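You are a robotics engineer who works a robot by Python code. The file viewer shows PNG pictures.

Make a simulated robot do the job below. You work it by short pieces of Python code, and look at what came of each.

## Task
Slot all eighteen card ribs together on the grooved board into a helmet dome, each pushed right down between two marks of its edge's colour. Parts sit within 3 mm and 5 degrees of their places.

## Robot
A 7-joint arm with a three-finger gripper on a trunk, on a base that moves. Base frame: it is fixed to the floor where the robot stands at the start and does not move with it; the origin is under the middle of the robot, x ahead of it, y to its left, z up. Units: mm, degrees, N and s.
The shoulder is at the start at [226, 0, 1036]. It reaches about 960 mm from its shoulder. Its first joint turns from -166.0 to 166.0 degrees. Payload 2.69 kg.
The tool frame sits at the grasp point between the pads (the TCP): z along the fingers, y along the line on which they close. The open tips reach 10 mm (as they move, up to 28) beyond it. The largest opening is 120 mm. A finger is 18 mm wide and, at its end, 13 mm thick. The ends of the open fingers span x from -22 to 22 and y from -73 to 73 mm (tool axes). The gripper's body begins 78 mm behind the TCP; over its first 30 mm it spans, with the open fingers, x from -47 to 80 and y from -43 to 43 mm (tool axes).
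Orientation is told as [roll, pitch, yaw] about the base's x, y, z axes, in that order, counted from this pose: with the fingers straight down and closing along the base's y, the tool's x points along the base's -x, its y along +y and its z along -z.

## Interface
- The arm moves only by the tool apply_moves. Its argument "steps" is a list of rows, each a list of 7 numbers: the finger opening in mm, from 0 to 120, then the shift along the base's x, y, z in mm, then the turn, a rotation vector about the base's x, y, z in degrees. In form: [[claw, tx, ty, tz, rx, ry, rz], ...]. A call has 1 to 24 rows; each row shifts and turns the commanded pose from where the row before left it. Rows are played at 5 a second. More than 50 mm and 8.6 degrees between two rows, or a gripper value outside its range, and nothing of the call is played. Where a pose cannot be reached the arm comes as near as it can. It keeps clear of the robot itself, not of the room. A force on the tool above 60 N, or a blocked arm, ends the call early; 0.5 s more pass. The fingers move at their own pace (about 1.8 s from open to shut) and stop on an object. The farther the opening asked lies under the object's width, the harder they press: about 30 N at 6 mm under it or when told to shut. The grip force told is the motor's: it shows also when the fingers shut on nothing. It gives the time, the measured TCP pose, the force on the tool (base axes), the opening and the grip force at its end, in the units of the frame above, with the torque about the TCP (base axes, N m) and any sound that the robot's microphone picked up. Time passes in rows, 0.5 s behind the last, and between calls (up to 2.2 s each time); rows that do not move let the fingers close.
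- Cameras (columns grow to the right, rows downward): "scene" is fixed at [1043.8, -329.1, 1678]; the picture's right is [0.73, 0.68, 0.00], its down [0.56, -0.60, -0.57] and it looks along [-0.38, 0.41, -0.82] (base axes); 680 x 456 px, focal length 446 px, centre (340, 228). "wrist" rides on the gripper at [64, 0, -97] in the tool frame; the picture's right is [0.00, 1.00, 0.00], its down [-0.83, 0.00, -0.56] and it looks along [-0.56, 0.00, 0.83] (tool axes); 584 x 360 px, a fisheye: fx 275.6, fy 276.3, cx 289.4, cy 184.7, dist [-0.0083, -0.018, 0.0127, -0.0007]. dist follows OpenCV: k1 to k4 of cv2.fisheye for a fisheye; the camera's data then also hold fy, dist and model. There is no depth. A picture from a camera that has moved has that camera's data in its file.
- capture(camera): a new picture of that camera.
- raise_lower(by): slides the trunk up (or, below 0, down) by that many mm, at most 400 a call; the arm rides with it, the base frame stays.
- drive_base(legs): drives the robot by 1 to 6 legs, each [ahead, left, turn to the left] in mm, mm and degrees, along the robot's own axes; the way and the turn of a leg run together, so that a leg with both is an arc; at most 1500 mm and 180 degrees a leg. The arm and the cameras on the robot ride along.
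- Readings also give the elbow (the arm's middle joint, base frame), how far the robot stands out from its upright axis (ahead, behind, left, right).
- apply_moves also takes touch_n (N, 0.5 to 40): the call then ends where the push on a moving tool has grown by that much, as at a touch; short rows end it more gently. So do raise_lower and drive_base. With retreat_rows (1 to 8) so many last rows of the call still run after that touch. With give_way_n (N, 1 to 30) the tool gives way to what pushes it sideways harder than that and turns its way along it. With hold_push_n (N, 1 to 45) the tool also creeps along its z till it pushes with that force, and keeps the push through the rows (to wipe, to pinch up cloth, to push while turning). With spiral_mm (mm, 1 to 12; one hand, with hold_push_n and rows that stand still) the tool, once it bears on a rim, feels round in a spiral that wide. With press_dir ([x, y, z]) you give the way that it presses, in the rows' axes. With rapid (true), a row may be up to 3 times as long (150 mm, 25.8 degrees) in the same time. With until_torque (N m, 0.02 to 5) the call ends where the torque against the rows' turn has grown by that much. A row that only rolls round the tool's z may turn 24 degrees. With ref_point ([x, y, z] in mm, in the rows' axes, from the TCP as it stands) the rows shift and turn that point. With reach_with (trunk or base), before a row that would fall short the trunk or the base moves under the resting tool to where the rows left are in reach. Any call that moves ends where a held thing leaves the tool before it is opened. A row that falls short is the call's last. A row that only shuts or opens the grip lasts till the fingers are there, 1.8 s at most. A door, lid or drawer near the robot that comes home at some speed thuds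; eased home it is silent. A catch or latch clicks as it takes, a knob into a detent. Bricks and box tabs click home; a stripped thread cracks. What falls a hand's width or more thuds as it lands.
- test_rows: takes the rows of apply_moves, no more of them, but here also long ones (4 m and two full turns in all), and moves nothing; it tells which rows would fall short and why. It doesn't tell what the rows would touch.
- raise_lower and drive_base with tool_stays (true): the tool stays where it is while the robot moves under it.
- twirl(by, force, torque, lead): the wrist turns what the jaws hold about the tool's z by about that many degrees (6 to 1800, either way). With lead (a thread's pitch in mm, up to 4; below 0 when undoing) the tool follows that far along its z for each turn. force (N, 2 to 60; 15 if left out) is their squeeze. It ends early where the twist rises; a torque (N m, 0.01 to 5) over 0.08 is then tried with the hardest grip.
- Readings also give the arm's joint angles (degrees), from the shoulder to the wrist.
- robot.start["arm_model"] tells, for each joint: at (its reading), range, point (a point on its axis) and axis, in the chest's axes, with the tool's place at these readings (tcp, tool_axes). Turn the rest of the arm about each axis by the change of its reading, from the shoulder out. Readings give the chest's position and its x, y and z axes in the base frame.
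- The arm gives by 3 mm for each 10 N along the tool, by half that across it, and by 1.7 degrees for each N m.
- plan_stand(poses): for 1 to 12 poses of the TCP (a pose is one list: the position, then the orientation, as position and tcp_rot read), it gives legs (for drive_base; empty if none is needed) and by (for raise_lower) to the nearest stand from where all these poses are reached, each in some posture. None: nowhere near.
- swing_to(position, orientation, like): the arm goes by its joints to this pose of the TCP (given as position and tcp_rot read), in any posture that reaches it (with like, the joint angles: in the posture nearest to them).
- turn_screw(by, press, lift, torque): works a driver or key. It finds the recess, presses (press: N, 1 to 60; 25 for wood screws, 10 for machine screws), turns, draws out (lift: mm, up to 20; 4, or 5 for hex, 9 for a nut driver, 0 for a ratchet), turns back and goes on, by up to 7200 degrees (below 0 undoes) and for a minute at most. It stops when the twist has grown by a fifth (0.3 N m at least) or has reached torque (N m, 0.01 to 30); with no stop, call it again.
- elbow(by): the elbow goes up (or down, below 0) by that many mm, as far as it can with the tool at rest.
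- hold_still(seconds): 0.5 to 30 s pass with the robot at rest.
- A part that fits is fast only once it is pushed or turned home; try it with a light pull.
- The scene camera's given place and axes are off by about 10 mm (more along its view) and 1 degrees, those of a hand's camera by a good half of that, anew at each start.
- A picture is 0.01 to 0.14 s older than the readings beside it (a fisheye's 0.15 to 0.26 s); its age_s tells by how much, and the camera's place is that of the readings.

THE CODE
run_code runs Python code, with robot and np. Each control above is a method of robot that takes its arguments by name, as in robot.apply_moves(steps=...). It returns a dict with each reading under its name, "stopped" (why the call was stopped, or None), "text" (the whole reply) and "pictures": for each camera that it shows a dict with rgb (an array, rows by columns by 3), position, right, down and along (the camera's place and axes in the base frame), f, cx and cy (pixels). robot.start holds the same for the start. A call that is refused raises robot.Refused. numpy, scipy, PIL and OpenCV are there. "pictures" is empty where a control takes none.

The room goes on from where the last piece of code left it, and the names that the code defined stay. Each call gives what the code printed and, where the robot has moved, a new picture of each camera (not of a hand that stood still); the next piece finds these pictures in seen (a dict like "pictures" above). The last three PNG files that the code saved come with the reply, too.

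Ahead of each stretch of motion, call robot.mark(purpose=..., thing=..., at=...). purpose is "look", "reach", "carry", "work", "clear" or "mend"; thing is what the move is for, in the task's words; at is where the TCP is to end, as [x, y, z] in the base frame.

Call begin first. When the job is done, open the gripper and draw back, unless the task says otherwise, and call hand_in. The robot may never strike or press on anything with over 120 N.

Request:
begin()

```text
The code runs in /workdir/runs/start0.
time_s: 0.0
position: [459.3, -213.1, 1106.0]
tcp_rot: [0.0, 0.1, 0.1]
ft_force: [-0.3, 0.4, 1.4]
torque: [0.01, 0.02, -0.01]
gripper_width: 120.0
grasp_force: 0.0
joint angles: [107.2, 110.0, -49.9, 116.4, -51.3, 112.9, -155.3]
elbow: [152.2, -326.1, 1182.8]
trunk travel left (down, up): [-613.0, 0.0]
robot x, y, heading: [-1.5, 0.2, -0.0]
stands out: [507.0, 306.0, 306.0, 399.0]
chest position: [125.7, -0.5, 1035.7]
chest axes: [[1.0, 0.0, 0.0], [0.0, 1.0, 0.0], [0.0, 0.0, 1.0]]
at 0 s; pictures: scene, wrist
```

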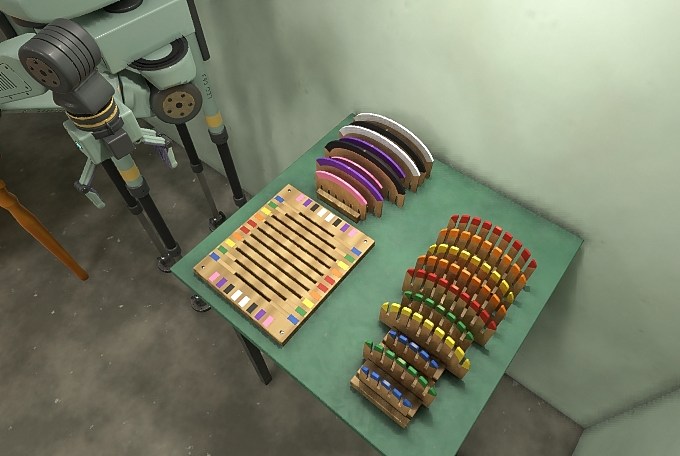

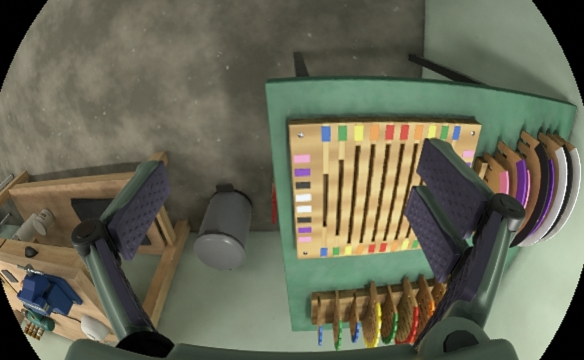

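```python
import numpy as np, cv2
from PIL import Image
S=robot.start
print(S.keys())
for k,v in S.items():
    if k not in('pictures','text'): print(k,v)
for c,p in S['pictures'].items():
    print(c,{k:v for k,v in p.items() if k!='rgb'})
def save(rgb,name,box=None,s=3):
    im=Image.fromarray(np.asarray(rgb).astype(np.uint8))
    if box: im=im.crop(box)
    im=im.resize((int(im.width*s),int(im.height*s)),Image.LANCZOS); im.save(name)
sc=S['pictures']['scene']['rgb']
save(sc,'a.png',(180,100,450,360),4.5)
save(sc,'b.png',(330,200,560,440),5)
save(S['pictures']['wrist']['rgb'],'c.png',(250,60,584,360),4)
```

```text
dict_keys(['stopped', 'text', 'time_s', 'position', 'tcp_rot', 'ft_force', 'torque', 'gripper_width', 'grasp_force', 'joint angles', 'elbow', 'trunk travel left (down, up)', 'robot x, y, heading', 'stands out', 'chest position', 'chest axes', 'pictures', 'arm_model'])
stopped None
time_s 0.0
position [459.3, -213.1, 1106.0]
tcp_rot [0.0, 0.1, 0.1]
ft_force [-0.3, 0.4, 1.4]
torque [0.01, 0.02, -0.01]
gripper_width 120.0
grasp_force 0.0
joint angles [107.2, 110.0, -49.9, 116.4, -51.3, 112.9, -155.3]
elbow [152.2, -326.1, 1182.8]
trunk travel left (down, up) [-613.0, 0.0]
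robot x, y, heading [-1.5, 0.2, -0.0]
stands out [507.0, 306.0, 306.0, 399.0]
chest position [125.7, -0.5, 1035.7]
chest axes [[1.0, 0.0, 0.0], [0.0, 1.0, 0.0], [0.0, 0.0, 1.0]]
arm_model {'at': [107.22, 110.04, -49.88, 116.43, -51.27, 112.93, -155.26], 'range': [[-164.0, 164.0], [-66.0, 124.0], [-147.0, 147.0], [2.0, 147.0], [-164.0, 164.0], [-115.0, 115.0], [-172.0, 172.0]], 'point': [[100.0, 0.0, 100.0], [100.0, 0.0, 0.0], [70.0, -96.9, 37.0], [28.0, -323.6, 144.7], [128.0, -307.8, 209.9], [332.8, -213.4, 305.3], [332.8, -213.4, 235.3]], 'axis': [[0.0, 0.0, -1.0], [-0.9552, 0.296, 0.0], [-0.2781, -0.8974, 0.3426], [-0.5379, 0.441, 0.7184], [0.8364, 0.3855, 0.3896], [-0.4186, 0.9082, 0.0001], [0.0, 0.0, -1.0]], 'slides': [False, False, False, False, False, False, False], 'tcp': [332.8, -213.4, 69.9], 'tool_axes': [[-1.0, -0.0001, 0.0], [-0.0001, 1.0, 0.0], [0.0, 0.0, -1.0]]}
scene {'position': array([1043.8, -329.1, 1678. ]), 'right': array([0.7323, 0.681 , 0.    ]), 'down': array([ 0.5617, -0.6041, -0.5653]), 'along': array([-0.3849,  0.4139, -0.8249]), 'f': 446.5, 'cx': 340.0, 'cy': 228.0, 'age_s': 0.107}
wrist {'position': array([ 395.3, -214.6, 1202.6]), 'right': array([-6.e-03,  1.e+00,  1.e-04]), 'down': array([0.8315, 0.0049, 0.5554]), 'along': array([ 0.5554,  0.0035, -0.8316]), 'f': 275.6, 'cx': 289.4, 'cy': 184.7, 'fy': 276.3, 'dist': array([-0.0083, -0.018 ,  0.0127, -0.0007]), 'model': 'fisheye', 'age_s': 0.227}
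at 0 s; pictures: a.png, b.png, c.png
```

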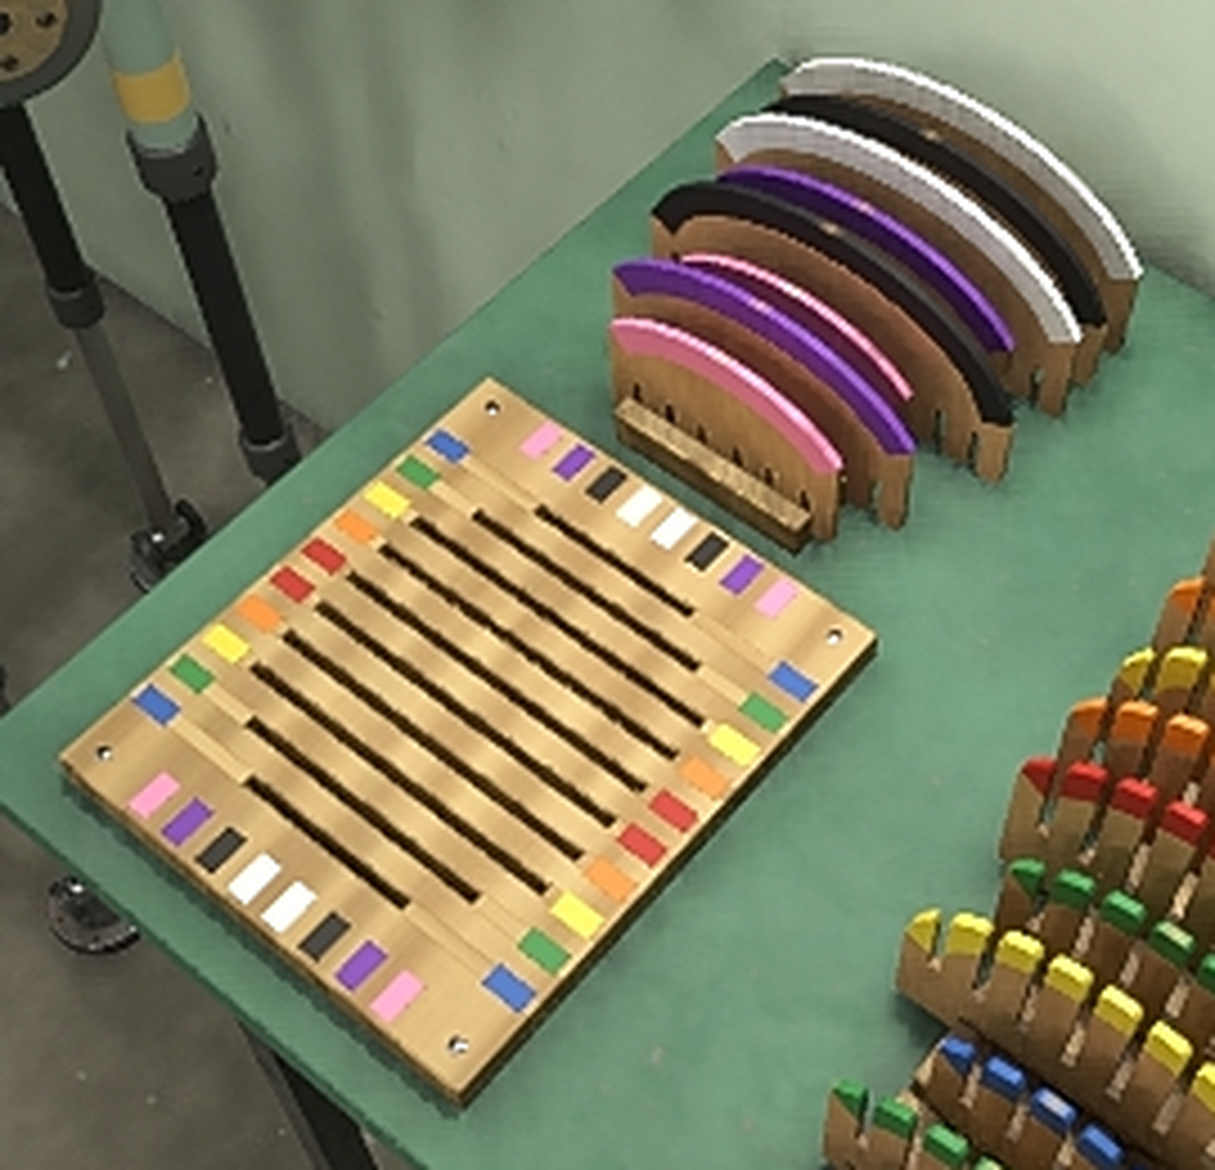

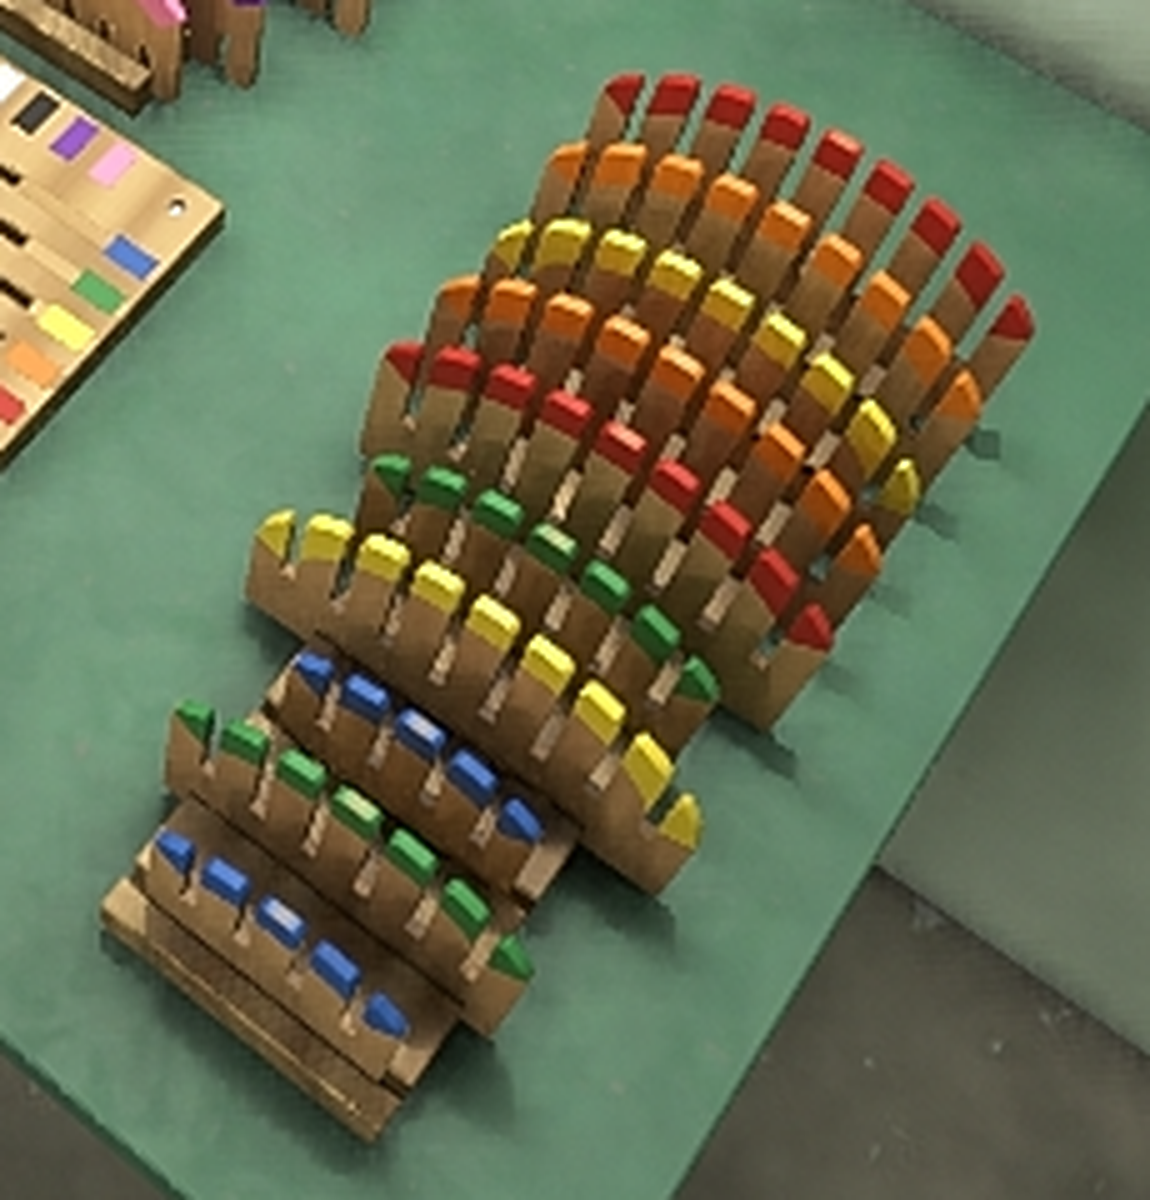

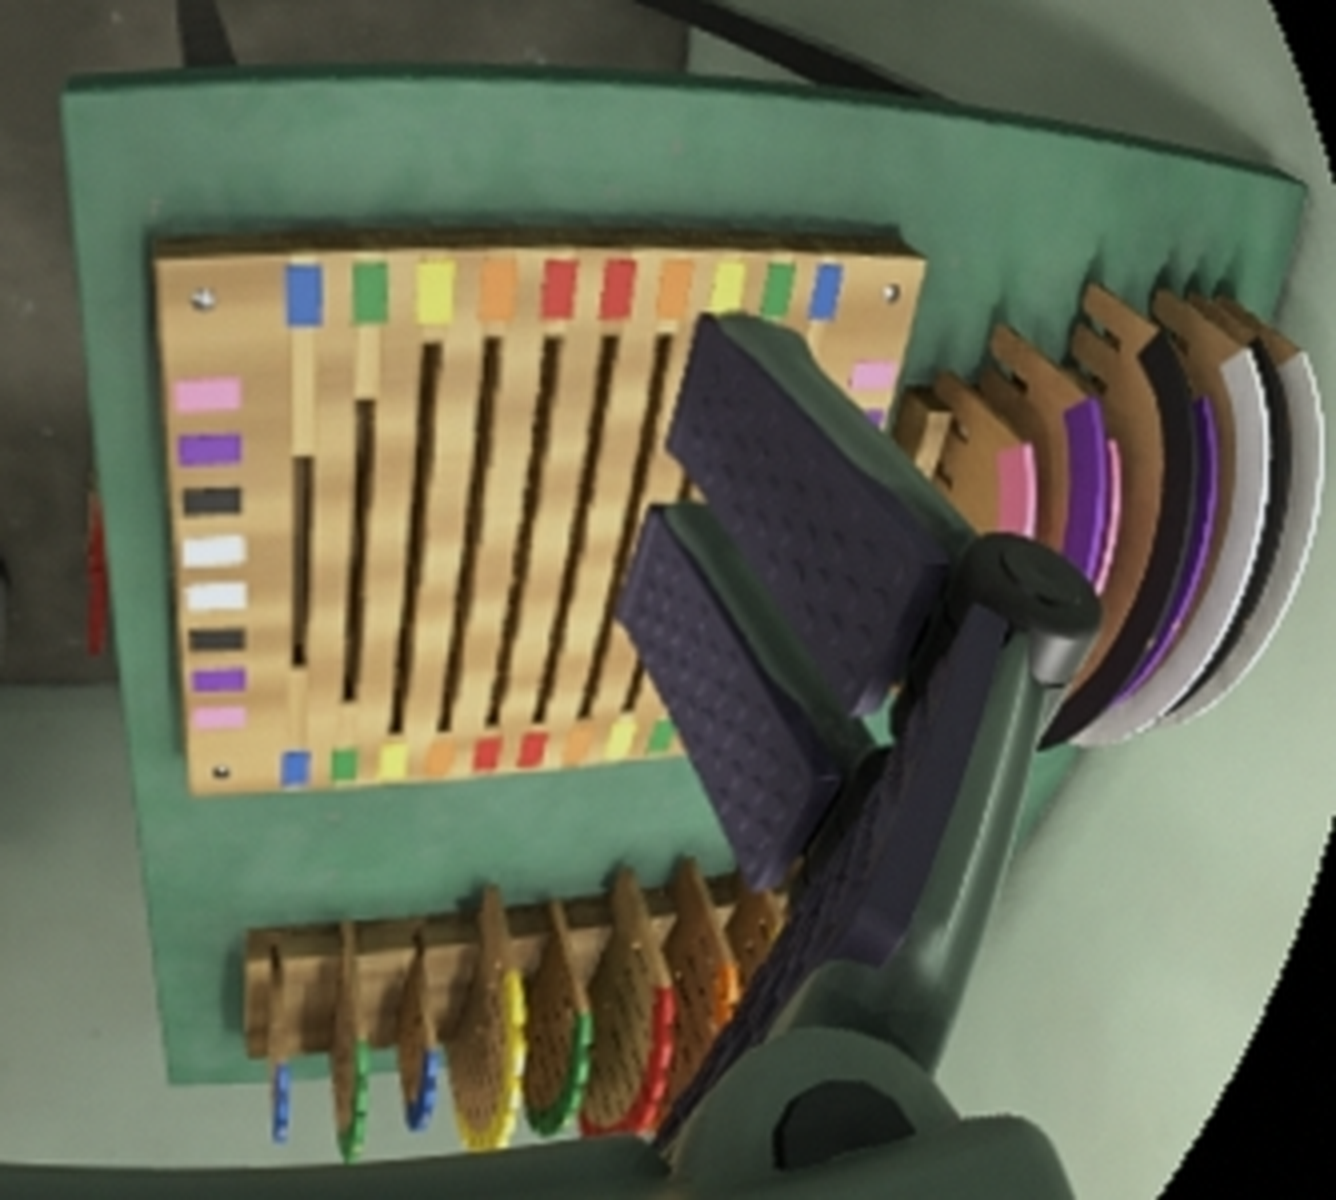

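```python
from scipy.spatial.transform import Rotation as Rot
from scipy.optimize import least_squares
np.set_printoptions(precision=2,suppress=True,linewidth=160)
def camR(p): 
    R=np.array([p['right'],p['down'],p['along']],float).T
    u,_,vt=np.linalg.svd(R); return u@vt
def proj(p,X):
    X=np.atleast_2d(np.asarray(X,float)); c=(X-p['position'])@camR(p)
    if p.get('model')=='fisheye':
        r=np.hypot(c[:,0],c[:,1])+1e-12; th=np.arctan2(r,c[:,2]); k=p['dist']
        td=th*(1+k[0]*th**2+k[1]*th**4+k[2]*th**6+k[3]*th**8)
        return np.c_[p['f']*td*c[:,0]/r+p['cx'],p['fy']*td*c[:,1]/r+p['cy']]
    return np.c_[p['f']*c[:,0]/c[:,2]+p['cx'],p['f']*c[:,1]/c[:,2]+p['cy']]
def ray(p,uv):
    uv=np.atleast_2d(np.asarray(uv,float))
    if p.get('model')=='fisheye':
        a=(uv[:,0]-p['cx'])/p['f']; b=(uv[:,1]-p['cy'])/p['fy']; td=np.hypot(a,b)+1e-12; th=td.copy(); k=p['dist']
        for _ in range(20): th=td/(1+k[0]*th**2+k[1]*th**4+k[2]*th**6+k[3]*th**8)
        c=np.c_[np.sin(th)*a/td,np.sin(th)*b/td,np.cos(th)]
    else:
        c=np.c_[(uv[:,0]-p['cx'])/p['f'],(uv[:,1]-p['cy'])/p['f'],np.ones(len(uv))]; c/=np.linalg.norm(c,axis=1)[:,None]
    return c@camR(p).T
def onplane(p,uv,v,ax=2):
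    d=ray(p,uv); t=(v-p['position'][ax])/d[:,ax]; return p['position']+d*t[:,None]
def tri(obs):
    A=np.zeros((3,3));b=np.zeros(3)
    for p,uv in obs:
        d=ray(p,uv)[0]; M=np.eye(3)-np.outer(d,d); A+=M; b+=M@p['position']
    X=np.linalg.solve(A,b); return X,[float(np.linalg.norm(proj(p,X)[0]-uv)) for p,uv in obs]
P0=S['pictures']['scene'];W0=S['pictures']['wrist']
a=lambda u,v:np.array([180+u/4.5-.5,100+v/4.5-.5])
b=lambda u,v:np.array([330+u/5-.5,200+v/5-.5])
c=lambda u,v:np.array([250+u/4-.5,60+v/4-.5])
pairs={'screw--':((104,752),(203,298)),'screw-+':((492,407),(891,293)),'screw+-':((458,1045),(221,772)),
'blue--':((156,705),(304,295)),'blue-+':((447,446),(826,292)),'blue+-':((508,988),(295,768)),'pink--':((154,796),(208,395)),'pink+-':((397,994),(218,718)),'red':((643,845),(486,754))}
for k,(s_,w_) in pairs.items(): print(k,*tri([(P0,a(*s_)),(W0,c(*w_))]))
print('table',*tri([(P0,np.array([170.5,269])),(W0,c(63,95))]),*tri([(P0,a(778,60)),(W0,c(1305,185))]))
print('blue1 top',*tri([(P0,b(283,912)),(W0,c(282,1112))]))
```

```text
screw-- [ 532.83 -195.47  883.54] [2.4111199951858153, 3.739636778974309]
screw-+ [516.77  62.69 880.49] [2.4432868687950697, 3.440930909641115]
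screw+- [ 751.39 -180.87  880.97] [2.826397856118162, 2.947041030950998]
blue-- [ 530.98 -163.89  883.79] [2.2184372201902955, 3.513127828657889]
blue-+ [518.84  29.78 881.78] [2.2651050683640364, 3.3100687404936644]
blue+- [ 748.81 -149.22  881.45] [2.598274088740783, 2.764150038023841]
pink-- [ 567.38 -193.51  883.45] [2.1524712803171058, 3.1497283260436832]
pink+- [ 716.66 -183.51  882.48] [2.8854637443015387, 3.2119479490796623]
red [744.44 -63.04 880.94] [2.775655058787495, 3.0123176917627728]
table [ 472.89 -240.06  860.65] [2.1822237474225026, 3.395820422729675] [429.96 380.32 852.69] [2.004685193706594, 2.076707703877815]
blue1 top [ 961.22 -138.62  948.43] [4.3177540914557095, 3.104014803986667]
at 0 s; pictures: none, as the robot has not moved
```

```python
LC=['blue','green','yellow','orange','red','red','orange','yellow','green','blue']
UC=['pink','purple','black','white','white','black','purple','pink']
def Rz(d): 
    t=np.radians(d); return np.array([[np.cos(t),-np.sin(t),0],[np.sin(t),np.cos(t),0],[0,0,1]])
def marks_local(py,px,A,B):
    M=[];names=[]
    for s in(-1,1):
        for i in range(10): M.append([s*A,(i-4.5)*py,0]);names.append(('L',s,i,LC[i]))
    for s in(-1,1):
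        for j in range(8): M.append([(j-3.5)*px,s*B,0]);names.append(('U',s,j,UC[j]))
    return np.array(M),names
def rect(p,org,yaw,ext,res=0.25,z=None):
    xs=np.arange(ext[0],ext[1],res);ys=np.arange(ext[2],ext[3],res)
    X,Y=np.meshgrid(xs,ys); L=np.c_[X.ravel(),Y.ravel(),np.zeros(X.size)]
    uv=proj(p,L@Rz(yaw).T+org).astype(np.float32)
    return cv2.remap(np.asarray(p['rgb']).astype(np.uint8),uv[:,0].reshape(X.shape),uv[:,1].reshape(X.shape),cv2.INTER_CUBIC)
r1=rect(P0,np.array([634,-59,881.]),3.7,(-150,150,-160,160),0.4)
r2=rect(W0,np.array([634,-59,881.]),3.7,(-150,150,-160,160),0.4)
Image.fromarray(np.hstack([r1,r2])).save('a.png')
for nm,uv in dict(b1=(283,912),g1=(357,803),b2=(421,727),y1=(494,610),g2=(553,540),r1=(622,438),o1=(680,362),y2=(730,295),o2=(787,215),r2=(840,145)).items():
    d=ray(P0,b(*uv))[0]
    print(nm,[onplane(P0,b(*uv),z)[0].round(0) for z in (930,950,970,990)])
print(onplane(P0,[[170.5,269],[583,240],[352,113]],857))
for nm,(s_,w_) in dict(rackA=((103,905),(248,932)),rackB=((375,1122),(248,1055)),y1end=((250,598),(490,886)),g1end=((168,785),(348,922))).items(): print(nm,*tri([(P0,b(*s_)),(W0,c(*w_))]))
for nm,(s_,w_) in dict(pink=((612,325),(1030,445)),purple=((612,270),(1098,398)),black=((652,215),(1158,332)),white=((716,140),(1250,350)),white2=((781,80),(1303,352))).items(): print(nm,*tri([(P0,a(*s_)),(W0,c(*w_))]))
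```

```text
b1 [array([ 959., -127.,  930.]), array([ 961., -132.,  950.]), array([ 963., -137.,  970.]), array([ 966., -143.,  990.])]
g1 [array([954., -82., 930.]), array([957., -88., 950.]), array([959., -95., 970.]), array([ 961., -102.,  990.])]
b2 [array([954., -46., 930.]), array([956., -54., 950.]), array([959., -61., 970.]), array([961., -69., 990.])]
y1 [array([947.,   6., 930.]), array([949.,  -3., 950.]), array([952., -12., 970.]), array([954., -21., 990.])]
g2 [array([946.,  42., 930.]), array([949.,  32., 950.]), array([951.,  22., 970.]), array([954.,  12., 990.])]
r1 [array([941.,  93., 930.]), array([944.,  82., 950.]), array([946.,  70., 970.]), array([949.,  59., 990.])]
o1 [array([939., 135., 930.]), array([941., 122., 950.]), array([944., 110., 970.]), array([947.,  97., 990.])]
y2 [array([936., 173., 930.]), array([939., 159., 950.]), array([942., 146., 970.]), array([945., 132., 990.])]
o2 [array([932., 219., 930.]), array([935., 205., 950.]), array([938., 190., 970.]), array([941., 175., 990.])]
r2 [array([930., 263., 930.]), array([933., 247., 950.]), array([936., 231., 970.]), array([939., 215., 990.])]
[[ 471.36 -235.5   857.  ]
 [1071.85  421.74  857.  ]
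 [ 427.51  381.33  857.  ]]
rackA [ 902.63 -157.33  864.02] [3.684691546645865, 2.9432965167687812]
rackB [1019.4  -151.05  880.53] [3.45841574922191, 2.2628265507169423]
y1end [866.94 -30.88 865.24] [2.5191020229380148, 2.204736595600367]
g1end [ 891.66 -106.67  866.19] [2.0699471112598857, 1.7186587975618386]
pink [552.58 117.74 926.94] [1.8075917240047084, 2.3297683671341316]
purple [528.48 142.93 930.59] [1.2802664011083928, 1.6355663908360676]
black [504.84 195.45 911.99] [1.8602406469244668, 2.2547088631800065]
white [500.23 250.38 926.6 ] [1.0428375921055522, 1.1868315804611362]
white2 [496.17 306.69 926.17] [1.8833995729096282, 2.0176537399892345]
at 0 s; pictures: a.png
```

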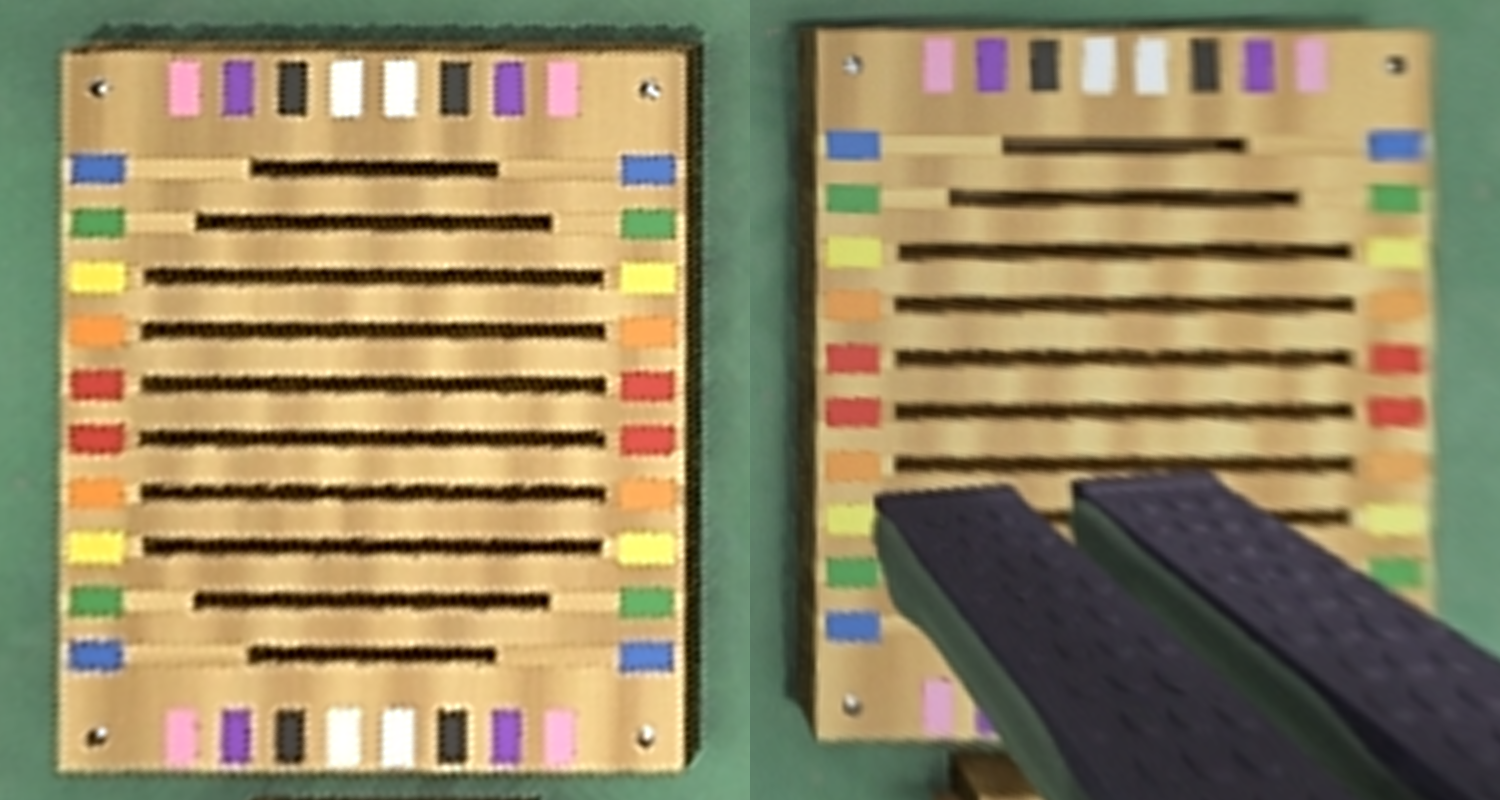

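```python
poses=[[963,-135,955,0,0,4],[963,-135,1040,0,0,4],[937,230,990,0,0,4],[937,230,1070,0,0,4],[640,-156,955,0,0,4],[628,38,955,0,0,4],[634,-59,1080,0,0,4],[600,310,990,0,0,4],[600,310,1080,0,0,4],[560,-64,990,0,0,-86],[710,-54,990,0,0,-86],[560,-64,1100,0,0,-86]]
try:
    r=robot.plan_stand(poses=poses); print(r['text'] if 'text' in r else r)
except Exception as e:
    print(e)
    r=robot.plan_stand(poses=[[p[:3],p[3:]] for p in poses]); print(r)
save(P0['rgb'],'a.png',(0,0,340,400),3)
```

```text
legs: [[225.0, 0.0, 0.0], [0.0, 0.0, 15.0]]
by: -100.0
at 0 s; pictures: scene, wrist, a.png
```

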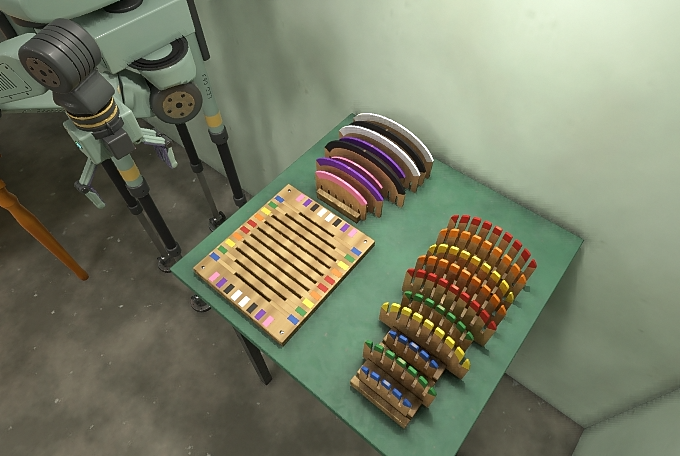

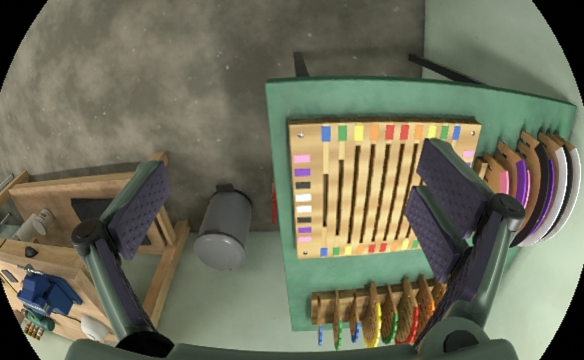

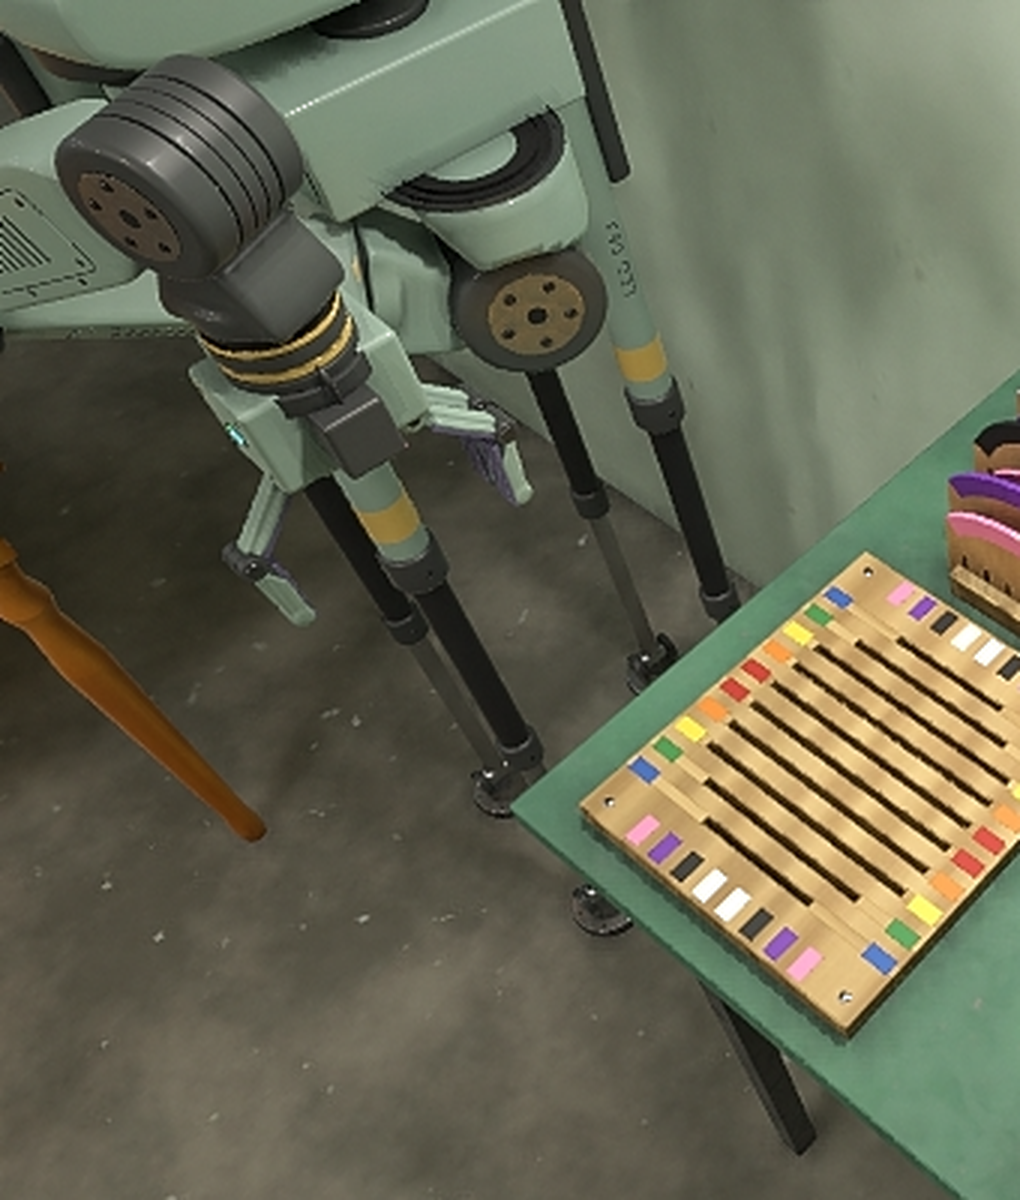

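```python
print(onplane(P0,np.array([[800,1150],[495,795],[600,910],[650,680],[255,835]])/3,0))
print('wall line',onplane(P0,np.array([[600,478],[745,585]])/3,0), onplane(P0,[[506,373],[583,428]],0))
print('legs in wrist',onplane(W0,[c(200,-28),c(640,-5)],0))
AM=S['arm_model']; q0=np.array(AM['at']); AP=np.array(AM['point']); AA=np.array(AM['axis']); AA/=np.linalg.norm(AA,axis=1)[:,None]; RNG=np.array(AM['range'])
def fk(q):
    R=np.eye(3);t=np.zeros(3);pts=[]
    for i in range(7):
        pts.append(R@AP[i]+t)
        Ri=Rot.from_rotvec(AA[i]*np.radians(q[i]-q0[i])).as_matrix()
        t=t+R@(AP[i]-Ri@AP[i]);R=R@Ri
    return R@np.array(AM['tcp'])+t, R@np.array(AM['tool_axes']).T, np.array(pts)
R0=np.diag([-1.,1,-1])
def ik(pos,yaw,chest,qi,w=0.002):
    Rt=Rz(yaw)@R0
    def f(q):
        p,R,_=fk(q); return np.r_[p+chest-pos,300*Rot.from_matrix(R@Rt.T).as_rotvec(),w*(q-qi)]
    s=least_squares(f,np.clip(qi,RNG[:,0]+2.1,RNG[:,1]-2.1),bounds=(RNG[:,0]+2,RNG[:,1]-2))
    return s.x,np.linalg.norm(s.fun[:6]),fk(s.x)[2][3]+chest
for dx in (110,140,170):
    print(dx)
    for p in poses:
        q,e,el=ik(np.array(p[:3],float),p[5],np.array([125.7+dx,0,1035.7]),q0)
        print(p,q.round(0),round(e,1),el.round(0))
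```

```text
[[ 534.94 -178.08    0.  ]
 [-160.03 -142.42    0.  ]
 [  96.05 -149.5     0.  ]
 [-156.57  134.92    0.  ]
 [-353.26 -410.43    0.  ]]
wall line [[-550.    337.86    0.  ]
 [-192.1   353.95    0.  ]] [[1159.84  454.48    0.  ]
 [1456.6   470.83    0.  ]]
legs in wrist [[ 526.5  -170.85    0.  ]
 [ 510.69  328.38    0.  ]]
110
[963, -135, 955, 0, 0, 4] [  43.  102.  -83.   60.  -83.  102. -166.] 0.0 [ 618. -212. 1114.]
[963, -135, 1040, 0, 0, 4] [  37.  105.  -73.   49.  -90.  113. -170.] 0.0 [ 632. -181. 1137.]
[937, 230, 990, 0, 0, 4] [   8.  105.  -84.   55.  -80.  104. -135.] 0.0 [ 683.  -12. 1135.]
[937, 230, 1070, 0, 0, 4] [   2.  112.  -83.   42.  -80.  111. -141.] 0.0 [ 669.   26. 1173.]
[640, -156, 955, 0, 0, 4] [  95.  103.  -69.  129.  -67.   98. -146.] 0.0 [ 341. -350. 1129.]
[628, 38, 955, 0, 0, 4] [  72.  119.  -70.  136.  -56.   82. -117.] 0.0 [ 463. -282. 1222.]
[634, -59, 1080, 0, 0, 4] [  89.  122.  -56.  122.  -45.   98. -138.] 0.0 [ 370. -295. 1242.]
[600, 310, 990, 0, 0, 4] [ 16. 122. -79. 114. -57.  86. -84.] 0.0 [ 635.  -50. 1232.]
[600, 310, 1080, 0, 0, 4] [ 14. 122. -69. 105. -53.  99. -84.] 0.0 [ 633.  -42. 1237.]
[560, -64, 990, 0, 0, -86] [107. 122. -55. 142. -44.  83. -51.] 0.0 [ 279. -290. 1244.]
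[710, -54, 990, 0, 0, -86] [ 78. 122. -76. 120. -56.  85. -49.] 0.0 [ 433. -287. 1234.]
[560, -64, 1100, 0, 0, -86] [104. 122. -43. 128. -36.  99. -51.] 0.0 [ 291. -289. 1248.]
140
[963, -135, 955, 0, 0, 4] [  48.  102.  -82.   70.  -81.  101. -161.] 0.0 [ 625. -239. 1115.]
[963, -135, 1040, 0, 0, 4] [  45.  109.  -80.   60.  -78.  108. -165.] 0.0 [ 630. -214. 1158.]
[937, 230, 990, 0, 0, 4] [  12.  106.  -83.   65.  -78.  103. -129.] 0.0 [ 710.  -38. 1140.]
[937, 230, 1070, 0, 0, 4] [   8.  113.  -82.   55.  -76.  109. -133.] 0.0 [ 698.  -10. 1178.]
[640, -156, 955, 0, 0, 4] [  99.  102.  -67.  133.  -65.   98. -146.] 0.0 [ 341. -349. 1126.]
[628, 38, 955, 0, 0, 4] [  77.  122.  -66.  141.  -52.   79. -116.] 0.0 [ 466. -282. 1239.]
[634, -59, 1080, 0, 0, 4] [  94.  121.  -51.  126.  -42.   98. -138.] 0.0 [ 373. -298. 1241.]
[600, 310, 990, 0, 0, 4] [ 15. 122. -77. 118. -56.  86. -79.] 0.0 [ 665.  -46. 1233.]
[600, 310, 1080, 0, 0, 4] [ 13. 122. -67. 108. -52.  99. -79.] 0.0 [ 663.  -38. 1238.]
[560, -64, 990, 0, 0, -86] [114. 122. -50. 145. -41.  83. -54.] 4.2 [ 273. -280. 1246.]
[710, -54, 990, 0, 0, -86] [ 82. 122. -72. 125. -54.  85. -48.] 0.0 [ 438. -293. 1236.]
[560, -64, 1100, 0, 0, -86] [111. 122. -38. 131. -32.  99. -53.] 0.0 [ 282. -279. 1250.]
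170
[963, -135, 955, 0, 0, 4] [  54.  102.  -81.   78.  -80.  101. -157.] 0.0 [ 632. -261. 1117.]
[963, -135, 1040, 0, 0, 4] [  51.  109.  -78.   70.  -75.  107. -161.] 0.0 [ 636. -239. 1161.]
[937, 230, 990, 0, 0, 4] [  16.  107.  -83.   74.  -75.  101. -123.] 0.0 [ 735.  -59. 1146.]
[937, 230, 1070, 0, 0, 4] [  12.  114.  -81.   64.  -72.  108. -127.] 0.0 [ 723.  -36. 1185.]
[640, -156, 955, 0, 0, 4] [ 104.  101.  -64.  137.  -63.   99. -146.] 0.0 [ 341. -347. 1121.]
[628, 38, 955, 0, 0, 4] [  76.  116.  -61.  145.  -52.   83. -111.] 1.8 [ 500. -299. 1211.]
[634, -59, 1080, 0, 0, 4] [  99.  120.  -47.  129.  -39.   98. -137.] 0.0 [ 376. -300. 1237.]
[600, 310, 990, 0, 0, 4] [ 14. 122. -75. 121. -55.  85. -74.] 0.0 [ 696.  -39. 1234.]
[600, 310, 1080, 0, 0, 4] [ 12. 122. -64. 111. -51.  99. -74.] 0.0 [ 693.  -31. 1239.]
[560, -64, 990, 0, 0, -86] [ 88.  92. -42. 145. -45. 113. -26.] 21.9 [ 430. -358. 1077.]
[710, -54, 990, 0, 0, -86] [ 87. 122. -68. 129. -52.  85. -47.] 0.0 [ 442. -297. 1238.]
[560, -64, 1100, 0, 0, -86] [120. 122. -33. 134. -28.  98. -57.] 0.0 [ 268. -261. 1252.]
at 0 s; pictures: none, as the robot has not moved
```

```python
robot.mark(purpose="reach",thing="card ribs in the far rack",at=[589,-213,1106])
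r=robot.drive_base(legs=[[130,0,0]])
print(r['text'])
VIEWS=[]
def keep(r,tag=''):
    w=robot.capture(camera='wrist')
    p=w['pictures']['wrist']; p['tag']=tag
    p['tcp']=np.array(r['position'],float); p['rot']=np.array(r['tcp_rot'],float); p['grip']=r['gripper_width']
    VIEWS.append(p); return p
p=keep(r,'afterdrive'); print({k:v for k,v in p.items() if k!='rgb'})
```

```text
time_s: 2.1
position: [589.2, -214.0, 1106.2]
tcp_rot: [0.0, 0.1, 0.1]
ft_force: [-0.8, -0.7, -0.5]
torque: [0.04, 0.03, 0.01]
gripper_width: 120.0
grasp_force: 0.1
joint angles: [105.6, 108.5, -48.9, 116.2, -51.9, 114.8, -153.8]
elbow: [292.6, -329.0, 1170.0]
trunk travel left (down, up): [-612.0, 1.0]
robot x, y, heading: [127.1, -1.5, 0.0]
stands out: [509.0, 306.0, 306.0, 404.0]
chest position: [255.5, -0.1, 1034.6]
chest axes: [[1.0, 0.0, -0.0005], [0.0, 1.0, 0.0], [0.0005, 0.0, 1.0]]
{'position': array([ 524.8, -214.8, 1203.4]), 'right': array([-0.,  1.,  0.]), 'down': array([0.83, 0.  , 0.56]), 'along': array([ 0.56,  0.  , -0.83]), 'f': 275.6, 'cx': 289.4, 'cy': 184.7, 'fy': 276.3, 'dist': array([-0.01, -0.02,  0.01, -0.  ]), 'model': 'fisheye', 'age_s': 0.209, 'tag': 'afterdrive', 'tcp': array([ 589.2, -214. , 1106.2]), 'rot': array([0. , 0.1, 0.1]), 'grip': 120.0}
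at 2 s; pictures: scene, wrist
```

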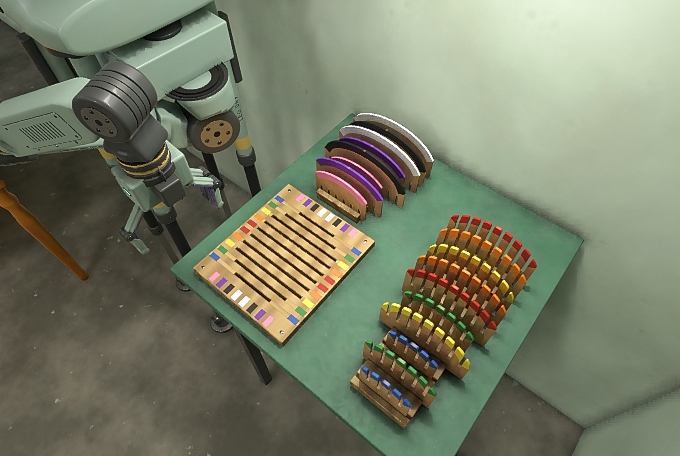

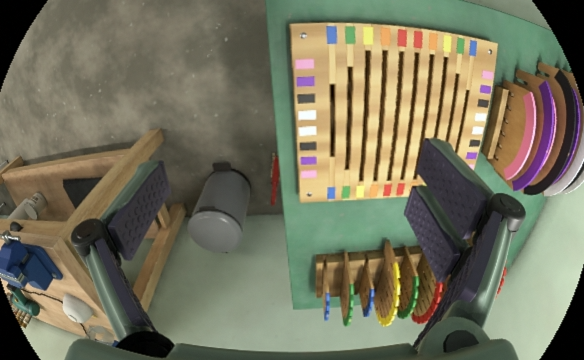

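```python
ST={'r':r}
def pose():
    r=ST['r']; return np.array(r['position'],float),np.array(r['tcp_rot'],float)
def rpyR(e): return Rot.from_euler('xyz',e,degrees=True).as_matrix()
CMD={'p':np.array([589.3,-213.7,1106.1]),'R':rpyR([0,0.1,0.1]),'g':120.}
def brief(r):
    print('t',r['time_s'],'pos',r['position'],'rot',r['tcp_rot'],'F',r['ft_force'],'T',r['torque'],'w',r['gripper_width'],'gf',r['grasp_force'],'STOP:',r['stopped'])
    extra=[l for l in r['text'].split('\n') if not any(l.startswith(k) for k in('time_s','position','tcp_rot','ft_force','torque','gripper_width','grasp_force','elbow','trunk travel','robot x','stands out','chest'))]
    print('   ',' | '.join(extra), '| cmd',CMD['p'].round(1))
def play(rows,**kw):
    rows=[[float(v) for v in x] for x in rows]
    r=robot.apply_moves(steps=rows,**kw); ST['r']=r
    if r['stopped'] or kw.get('hold_push_n') or kw.get('give_way_n'):
        CMD['p']=np.array(r['position'],float); CMD['R']=rpyR(r['tcp_rot'])
    else:
        for x in rows:
            CMD['p']=CMD['p']+np.array(x[1:4]); CMD['R']=Rot.from_rotvec(np.radians(x[4:7])).as_matrix()@CMD['R']
    CMD['g']=rows[-1][0]
    brief(r); return r
def mkrows(wps,rot=None,g=None,vmax=40,acc=14,wmax=7.5,rspan=(0,1),gat=0,rad=25,vend=None):
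    pts=[CMD['p'].copy()]+[np.array(w,float) for w in wps]
    # round the corners
    P=[pts[0]]
    for i in range(1,len(pts)-1):
        a_,b_,c_=pts[i-1],pts[i],pts[i+1]
        l1,l2=np.linalg.norm(b_-a_),np.linalg.norm(c_-b_); d=min(rad,l1/2,l2/2)
        if d<1e-6: continue
        s_,e_=b_+(a_-b_)*d/l1,b_+(c_-b_)*d/l2
        for t in np.linspace(0,1,12): P.append((1-t)**2*s_+2*t*(1-t)*b_+t*t*e_)
    P.append(pts[-1]);P=np.array(P)
    s=np.r_[0,np.cumsum(np.linalg.norm(np.diff(P,axis=0),axis=1))];L=s[-1]
    rv=np.zeros(3) if rot is None else np.degrees(Rot.from_matrix(rpyR(rot)@CMD['R'].T).as_rotvec())
    ang=np.linalg.norm(rv)
    v=vmax
    if ang>1e-6 and L>1: v=min(v,wmax*L*(rspan[1]-rspan[0])/ang)
    ve=acc if vend is None else vend
    for n in range(1,200):
        st=np.array([min(v,acc*(k+1),ve+acc*(n-1-k)) for k in range(n)],float)
        if st.sum()>=L and n*wmax>=ang: break
    fr=np.r_[0,np.cumsum(st)/st.sum()]
    Q=np.array([np.interp(fr*L,s,P[:,k]) for k in range(3)]).T if L>1e-9 else np.tile(P[0],(n+1,1))
    fa=np.clip((fr-rspan[0])/(rspan[1]-rspan[0]),0,1)
    return [[(g if (g is not None and fr[k+1]>=gat) else CMD['g']),*(Q[k+1]-Q[k]),*(rv*(fa[k+1]-fa[k]))] for k in range(n)]
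def go(wps,rot=None,g=None,opts={},**kw):
    rows=mkrows(wps,rot,g,**kw)
    assert len(rows)<=24,len(rows)
    return play(rows,**opts)
robot.mark(purpose="reach",thing="blue rib",at=[605,-110,1000])
r=go([[605,-110,1000]],rot=[0,0,3.7],g=100)
p=keep(r,'board1'); save(p['rgb'],'a.png',None,2.5)
```

```text
t 3.7 pos [602.4, -109.2, 999.6] rot [-0.1, -0.3, 3.4] F [-0.5, -0.1, -0.3] T [0.02, -0.03, 0.0] w 99.9 gf 0.1 STOP: None
    joint angles: [98.6, 106.9, -57.1, 136.1, -54.5, 98.6, -138.2] | joints allow a turn about the tool's z of: [10.0, -40.0] | cmd [ 605. -110. 1000.]
at 4 s; pictures: scene, wrist, a.png
```

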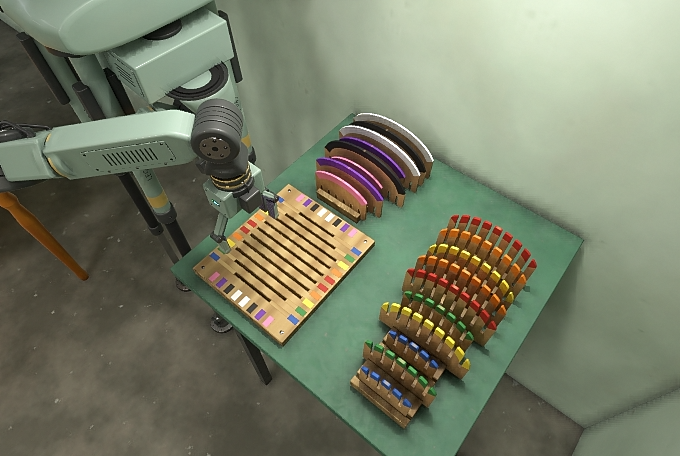

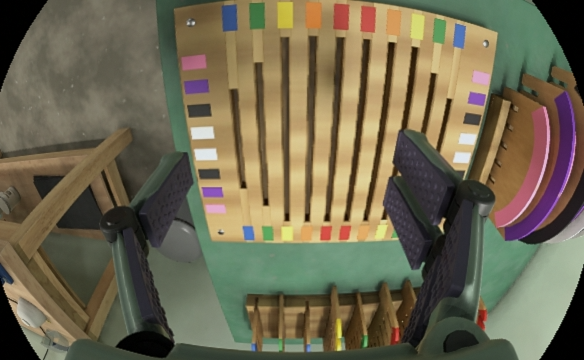

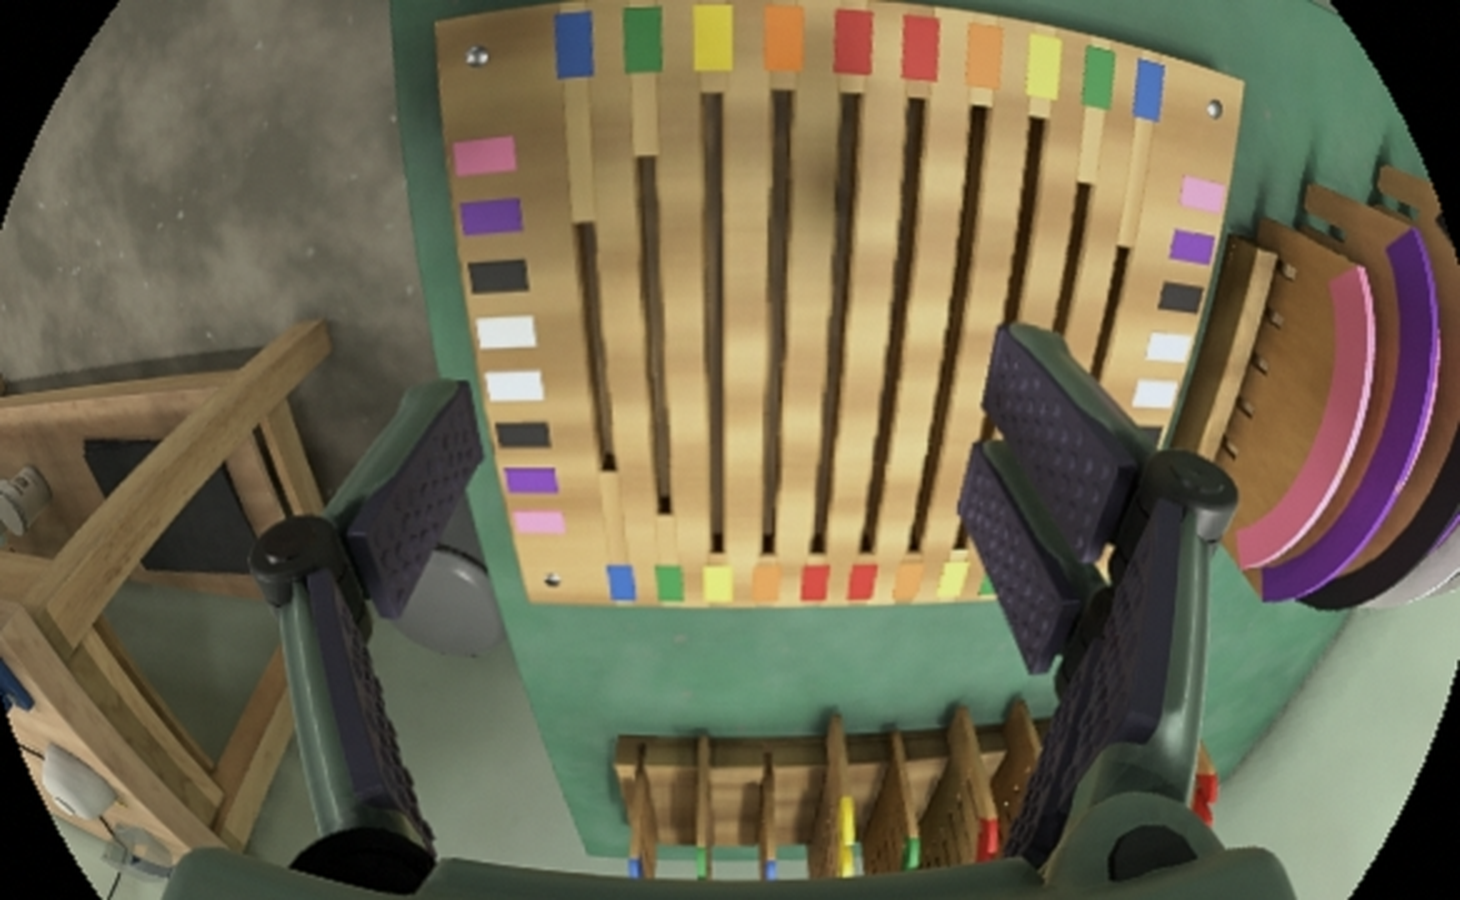

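```python
w=robot.capture(camera='wrist'); print({k:v for k,v in w.items() if k!='pictures'})
np.set_printoptions(precision=4,suppress=True,linewidth=160)
for q in (VIEWS[-1],seen['wrist'],w['pictures']['wrist']): print(q['position'],q['right'],q['down'],q['along'],q['age_s'])
def toolpose(p):
    Rc=camR(p); s_,c_=np.sin(TILT),np.cos(TILT)
    Rtc=np.array([[0,1,0],[-c_,0,-s_],[-s_,0,c_]]).T
    Rt=Rc@Rtc.T; return p['position']-Rt@np.array([64,0,-97.]),Rt
TILT=np.arctan2(.5554,.8316)
for q in (W0,VIEWS[0],VIEWS[-1],seen['wrist'],w['pictures']['wrist']):
    t,R=toolpose(q); print(t,Rot.from_matrix(R@R0).as_euler('xyz',degrees=True))
```

```text
{'stopped': None, 'text': 'taken', 'taken': ''}
[ 538.5 -114.4 1095.7] [-0.0634  0.998  -0.0034] [0.8278 0.0545 0.5584] [ 0.5575  0.0326 -0.8295] 0.218
[ 538.5 -114.4 1095.7] [-0.0634  0.998  -0.0034] [0.8278 0.0545 0.5584] [ 0.5575  0.0326 -0.8295] 0.218
[ 538.5 -114.4 1095.7] [-0.0634  0.998  -0.0034] [0.8278 0.0545 0.5584] [ 0.5575  0.0326 -0.8295] 0.218
[ 459.3015 -214.2014 1105.6018] [ 0.0083 -0.0016  0.3443]
[ 588.8908 -214.4917 1106.4605] [ 0.0292 -0.0541  0.2314]
[ 602.7455 -110.6478  998.9351] [-0.1947 -0.2094  3.636 ]
[ 602.7455 -110.6478  998.9351] [-0.1947 -0.2094  3.636 ]
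[ 602.7455 -110.6478  998.9351] [-0.1947 -0.2094  3.636 ]
at 4 s; pictures: none, as the robot has not moved
```

```python
from scipy import ndimage as ndi
np.set_printoptions(precision=2,suppress=True,linewidth=160)
W0['tcp']=np.array(S['position'],float);W0['rot']=np.array(S['tcp_rot'],float);W0['tag']='start';W0['grip']=120
VIEWS.insert(0,W0)
REF=dict(blue=(50,90,170),green=(60,140,70),yellow=(215,205,70),orange=(225,145,70),red=(190,55,55),pink=(225,140,180),purple=(115,55,160),black=(50,50,48),white=(230,232,235))
def detect(p,org,yaw,geo,search=3,dbg=None):
    M,names=marks_local(*geo); out={}
    for k,(m,nm) in enumerate(zip(M,names)):
        hx,hy=(11,6) if nm[0]=='L' else (6,11)
        res=0.25; ex=(m[0]-hx-3.5,m[0]+hx+3.5+1e-6,m[1]-hy-3.5,m[1]+hy+3.5+1e-6)
        cor=proj(p,np.array([[ex[i],ex[j],0] for i in(0,1) for j in(2,3)])@Rz(yaw).T+org)
        H,W=p['rgb'].shape[:2]
        if cor[:,0].min()<-2 or cor[:,1].min()<-2 or cor[:,0].max()>W+1 or cor[:,1].max()>H+1: continue
        ok=True; cen=m[:2].copy()
        for it in range(3):
            ex=(cen[0]-hx-3,cen[0]+hx+3+1e-6,cen[1]-hy-3,cen[1]+hy+3+1e-6)
            I=rect(p,org,yaw,ex,res).astype(float); h,w=I.shape[:2]
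            fg=np.median(I[h//2-10:h//2+10,w//2-10:w//2+10].reshape(-1,3),0)
            rf=np.array(REF[nm[3]],float)
            if np.linalg.norm(fg/np.linalg.norm(fg)-rf/np.linalg.norm(rf))>0.16 or not .55<np.linalg.norm(fg)/np.linalg.norm(rf)<1.6: ok=False;break
            bor=np.vstack([I[:3].reshape(-1,3),I[-3:].reshape(-1,3),I[:,:3].reshape(-1,3),I[:,-3:].reshape(-1,3)]); bg=np.median(bor,0)
            if bg[0]<bg[2]+30 or bg[0]<bg[1]+8: ok=False;break
            al=((I-bg)@(fg-bg))/((fg-bg)@(fg-bg))
            lab,n=ndi.label(al>0.5); l=lab[h//2,w//2]
            if l==0: ok=False;break
            mk=lab==l; yy,xx=np.nonzero(mk)
            cen=np.array([ex[0]+xx.mean()*res,ex[2]+yy.mean()*res]); area=mk.sum()*res*res
        if ok and 0.8<area/(4*hx*hy)<1.2 and abs(xx.std()*res/(hx/3**.5)-1)<.12 and abs(yy.std()*res/(hy/3**.5)-1)<.16 and np.linalg.norm(cen-m[:2])<search:
            out[k]=proj(p,np.r_[cen,0]@Rz(yaw).T+org)[0]
    return out
def fitboard(p,det,geo,org,yaw):
    M,_=marks_local(*geo); ks=list(det)
    f=lambda x:(proj(p,M[ks]@Rz(x[3]).T+x[:3])-np.array([det[k] for k in ks])).ravel()
    s=least_squares(f,np.r_[org,yaw],loss='soft_l1',f_scale=.5); return s.x[:3],s.x[3],np.sqrt(np.mean(s.fun**2))
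geo=(21.6,21.6,110,129.6)
def findboard(p,org,yaw,geo,rng=12):
    best={}
    for dx in np.arange(-rng,rng+1,4):
        for dy in np.arange(-rng,rng+1,4):
            d=detect(p,org+[dx,dy,0],yaw,geo,4)
            if len(d)>len(best): best=d
    for it in range(3):
        org,yaw,e=fitboard(p,best,geo,org,yaw); best=detect(p,org,yaw,geo)
    return best,org,yaw,e
for p in [P0]+VIEWS:
    p['det'],o,y_,e=findboard(p,np.array([634,-59,881.]),3.7,geo,8); print(len(p['det']),o,y_,e)
```

```text
34 [632.97 -54.43 882.06] 3.879765681755071 0.11525538729938992
23 [636.9  -62.98 877.12] 3.774231708953431 0.26127377678449815
24 [640.99 -62.81 877.6 ] 3.664666609236696 0.15448499103045485
24 [639.   -57.85 873.64] 3.8416229009312115 0.22426360314579016
at 4 s; pictures: none, as the robot has not moved
```

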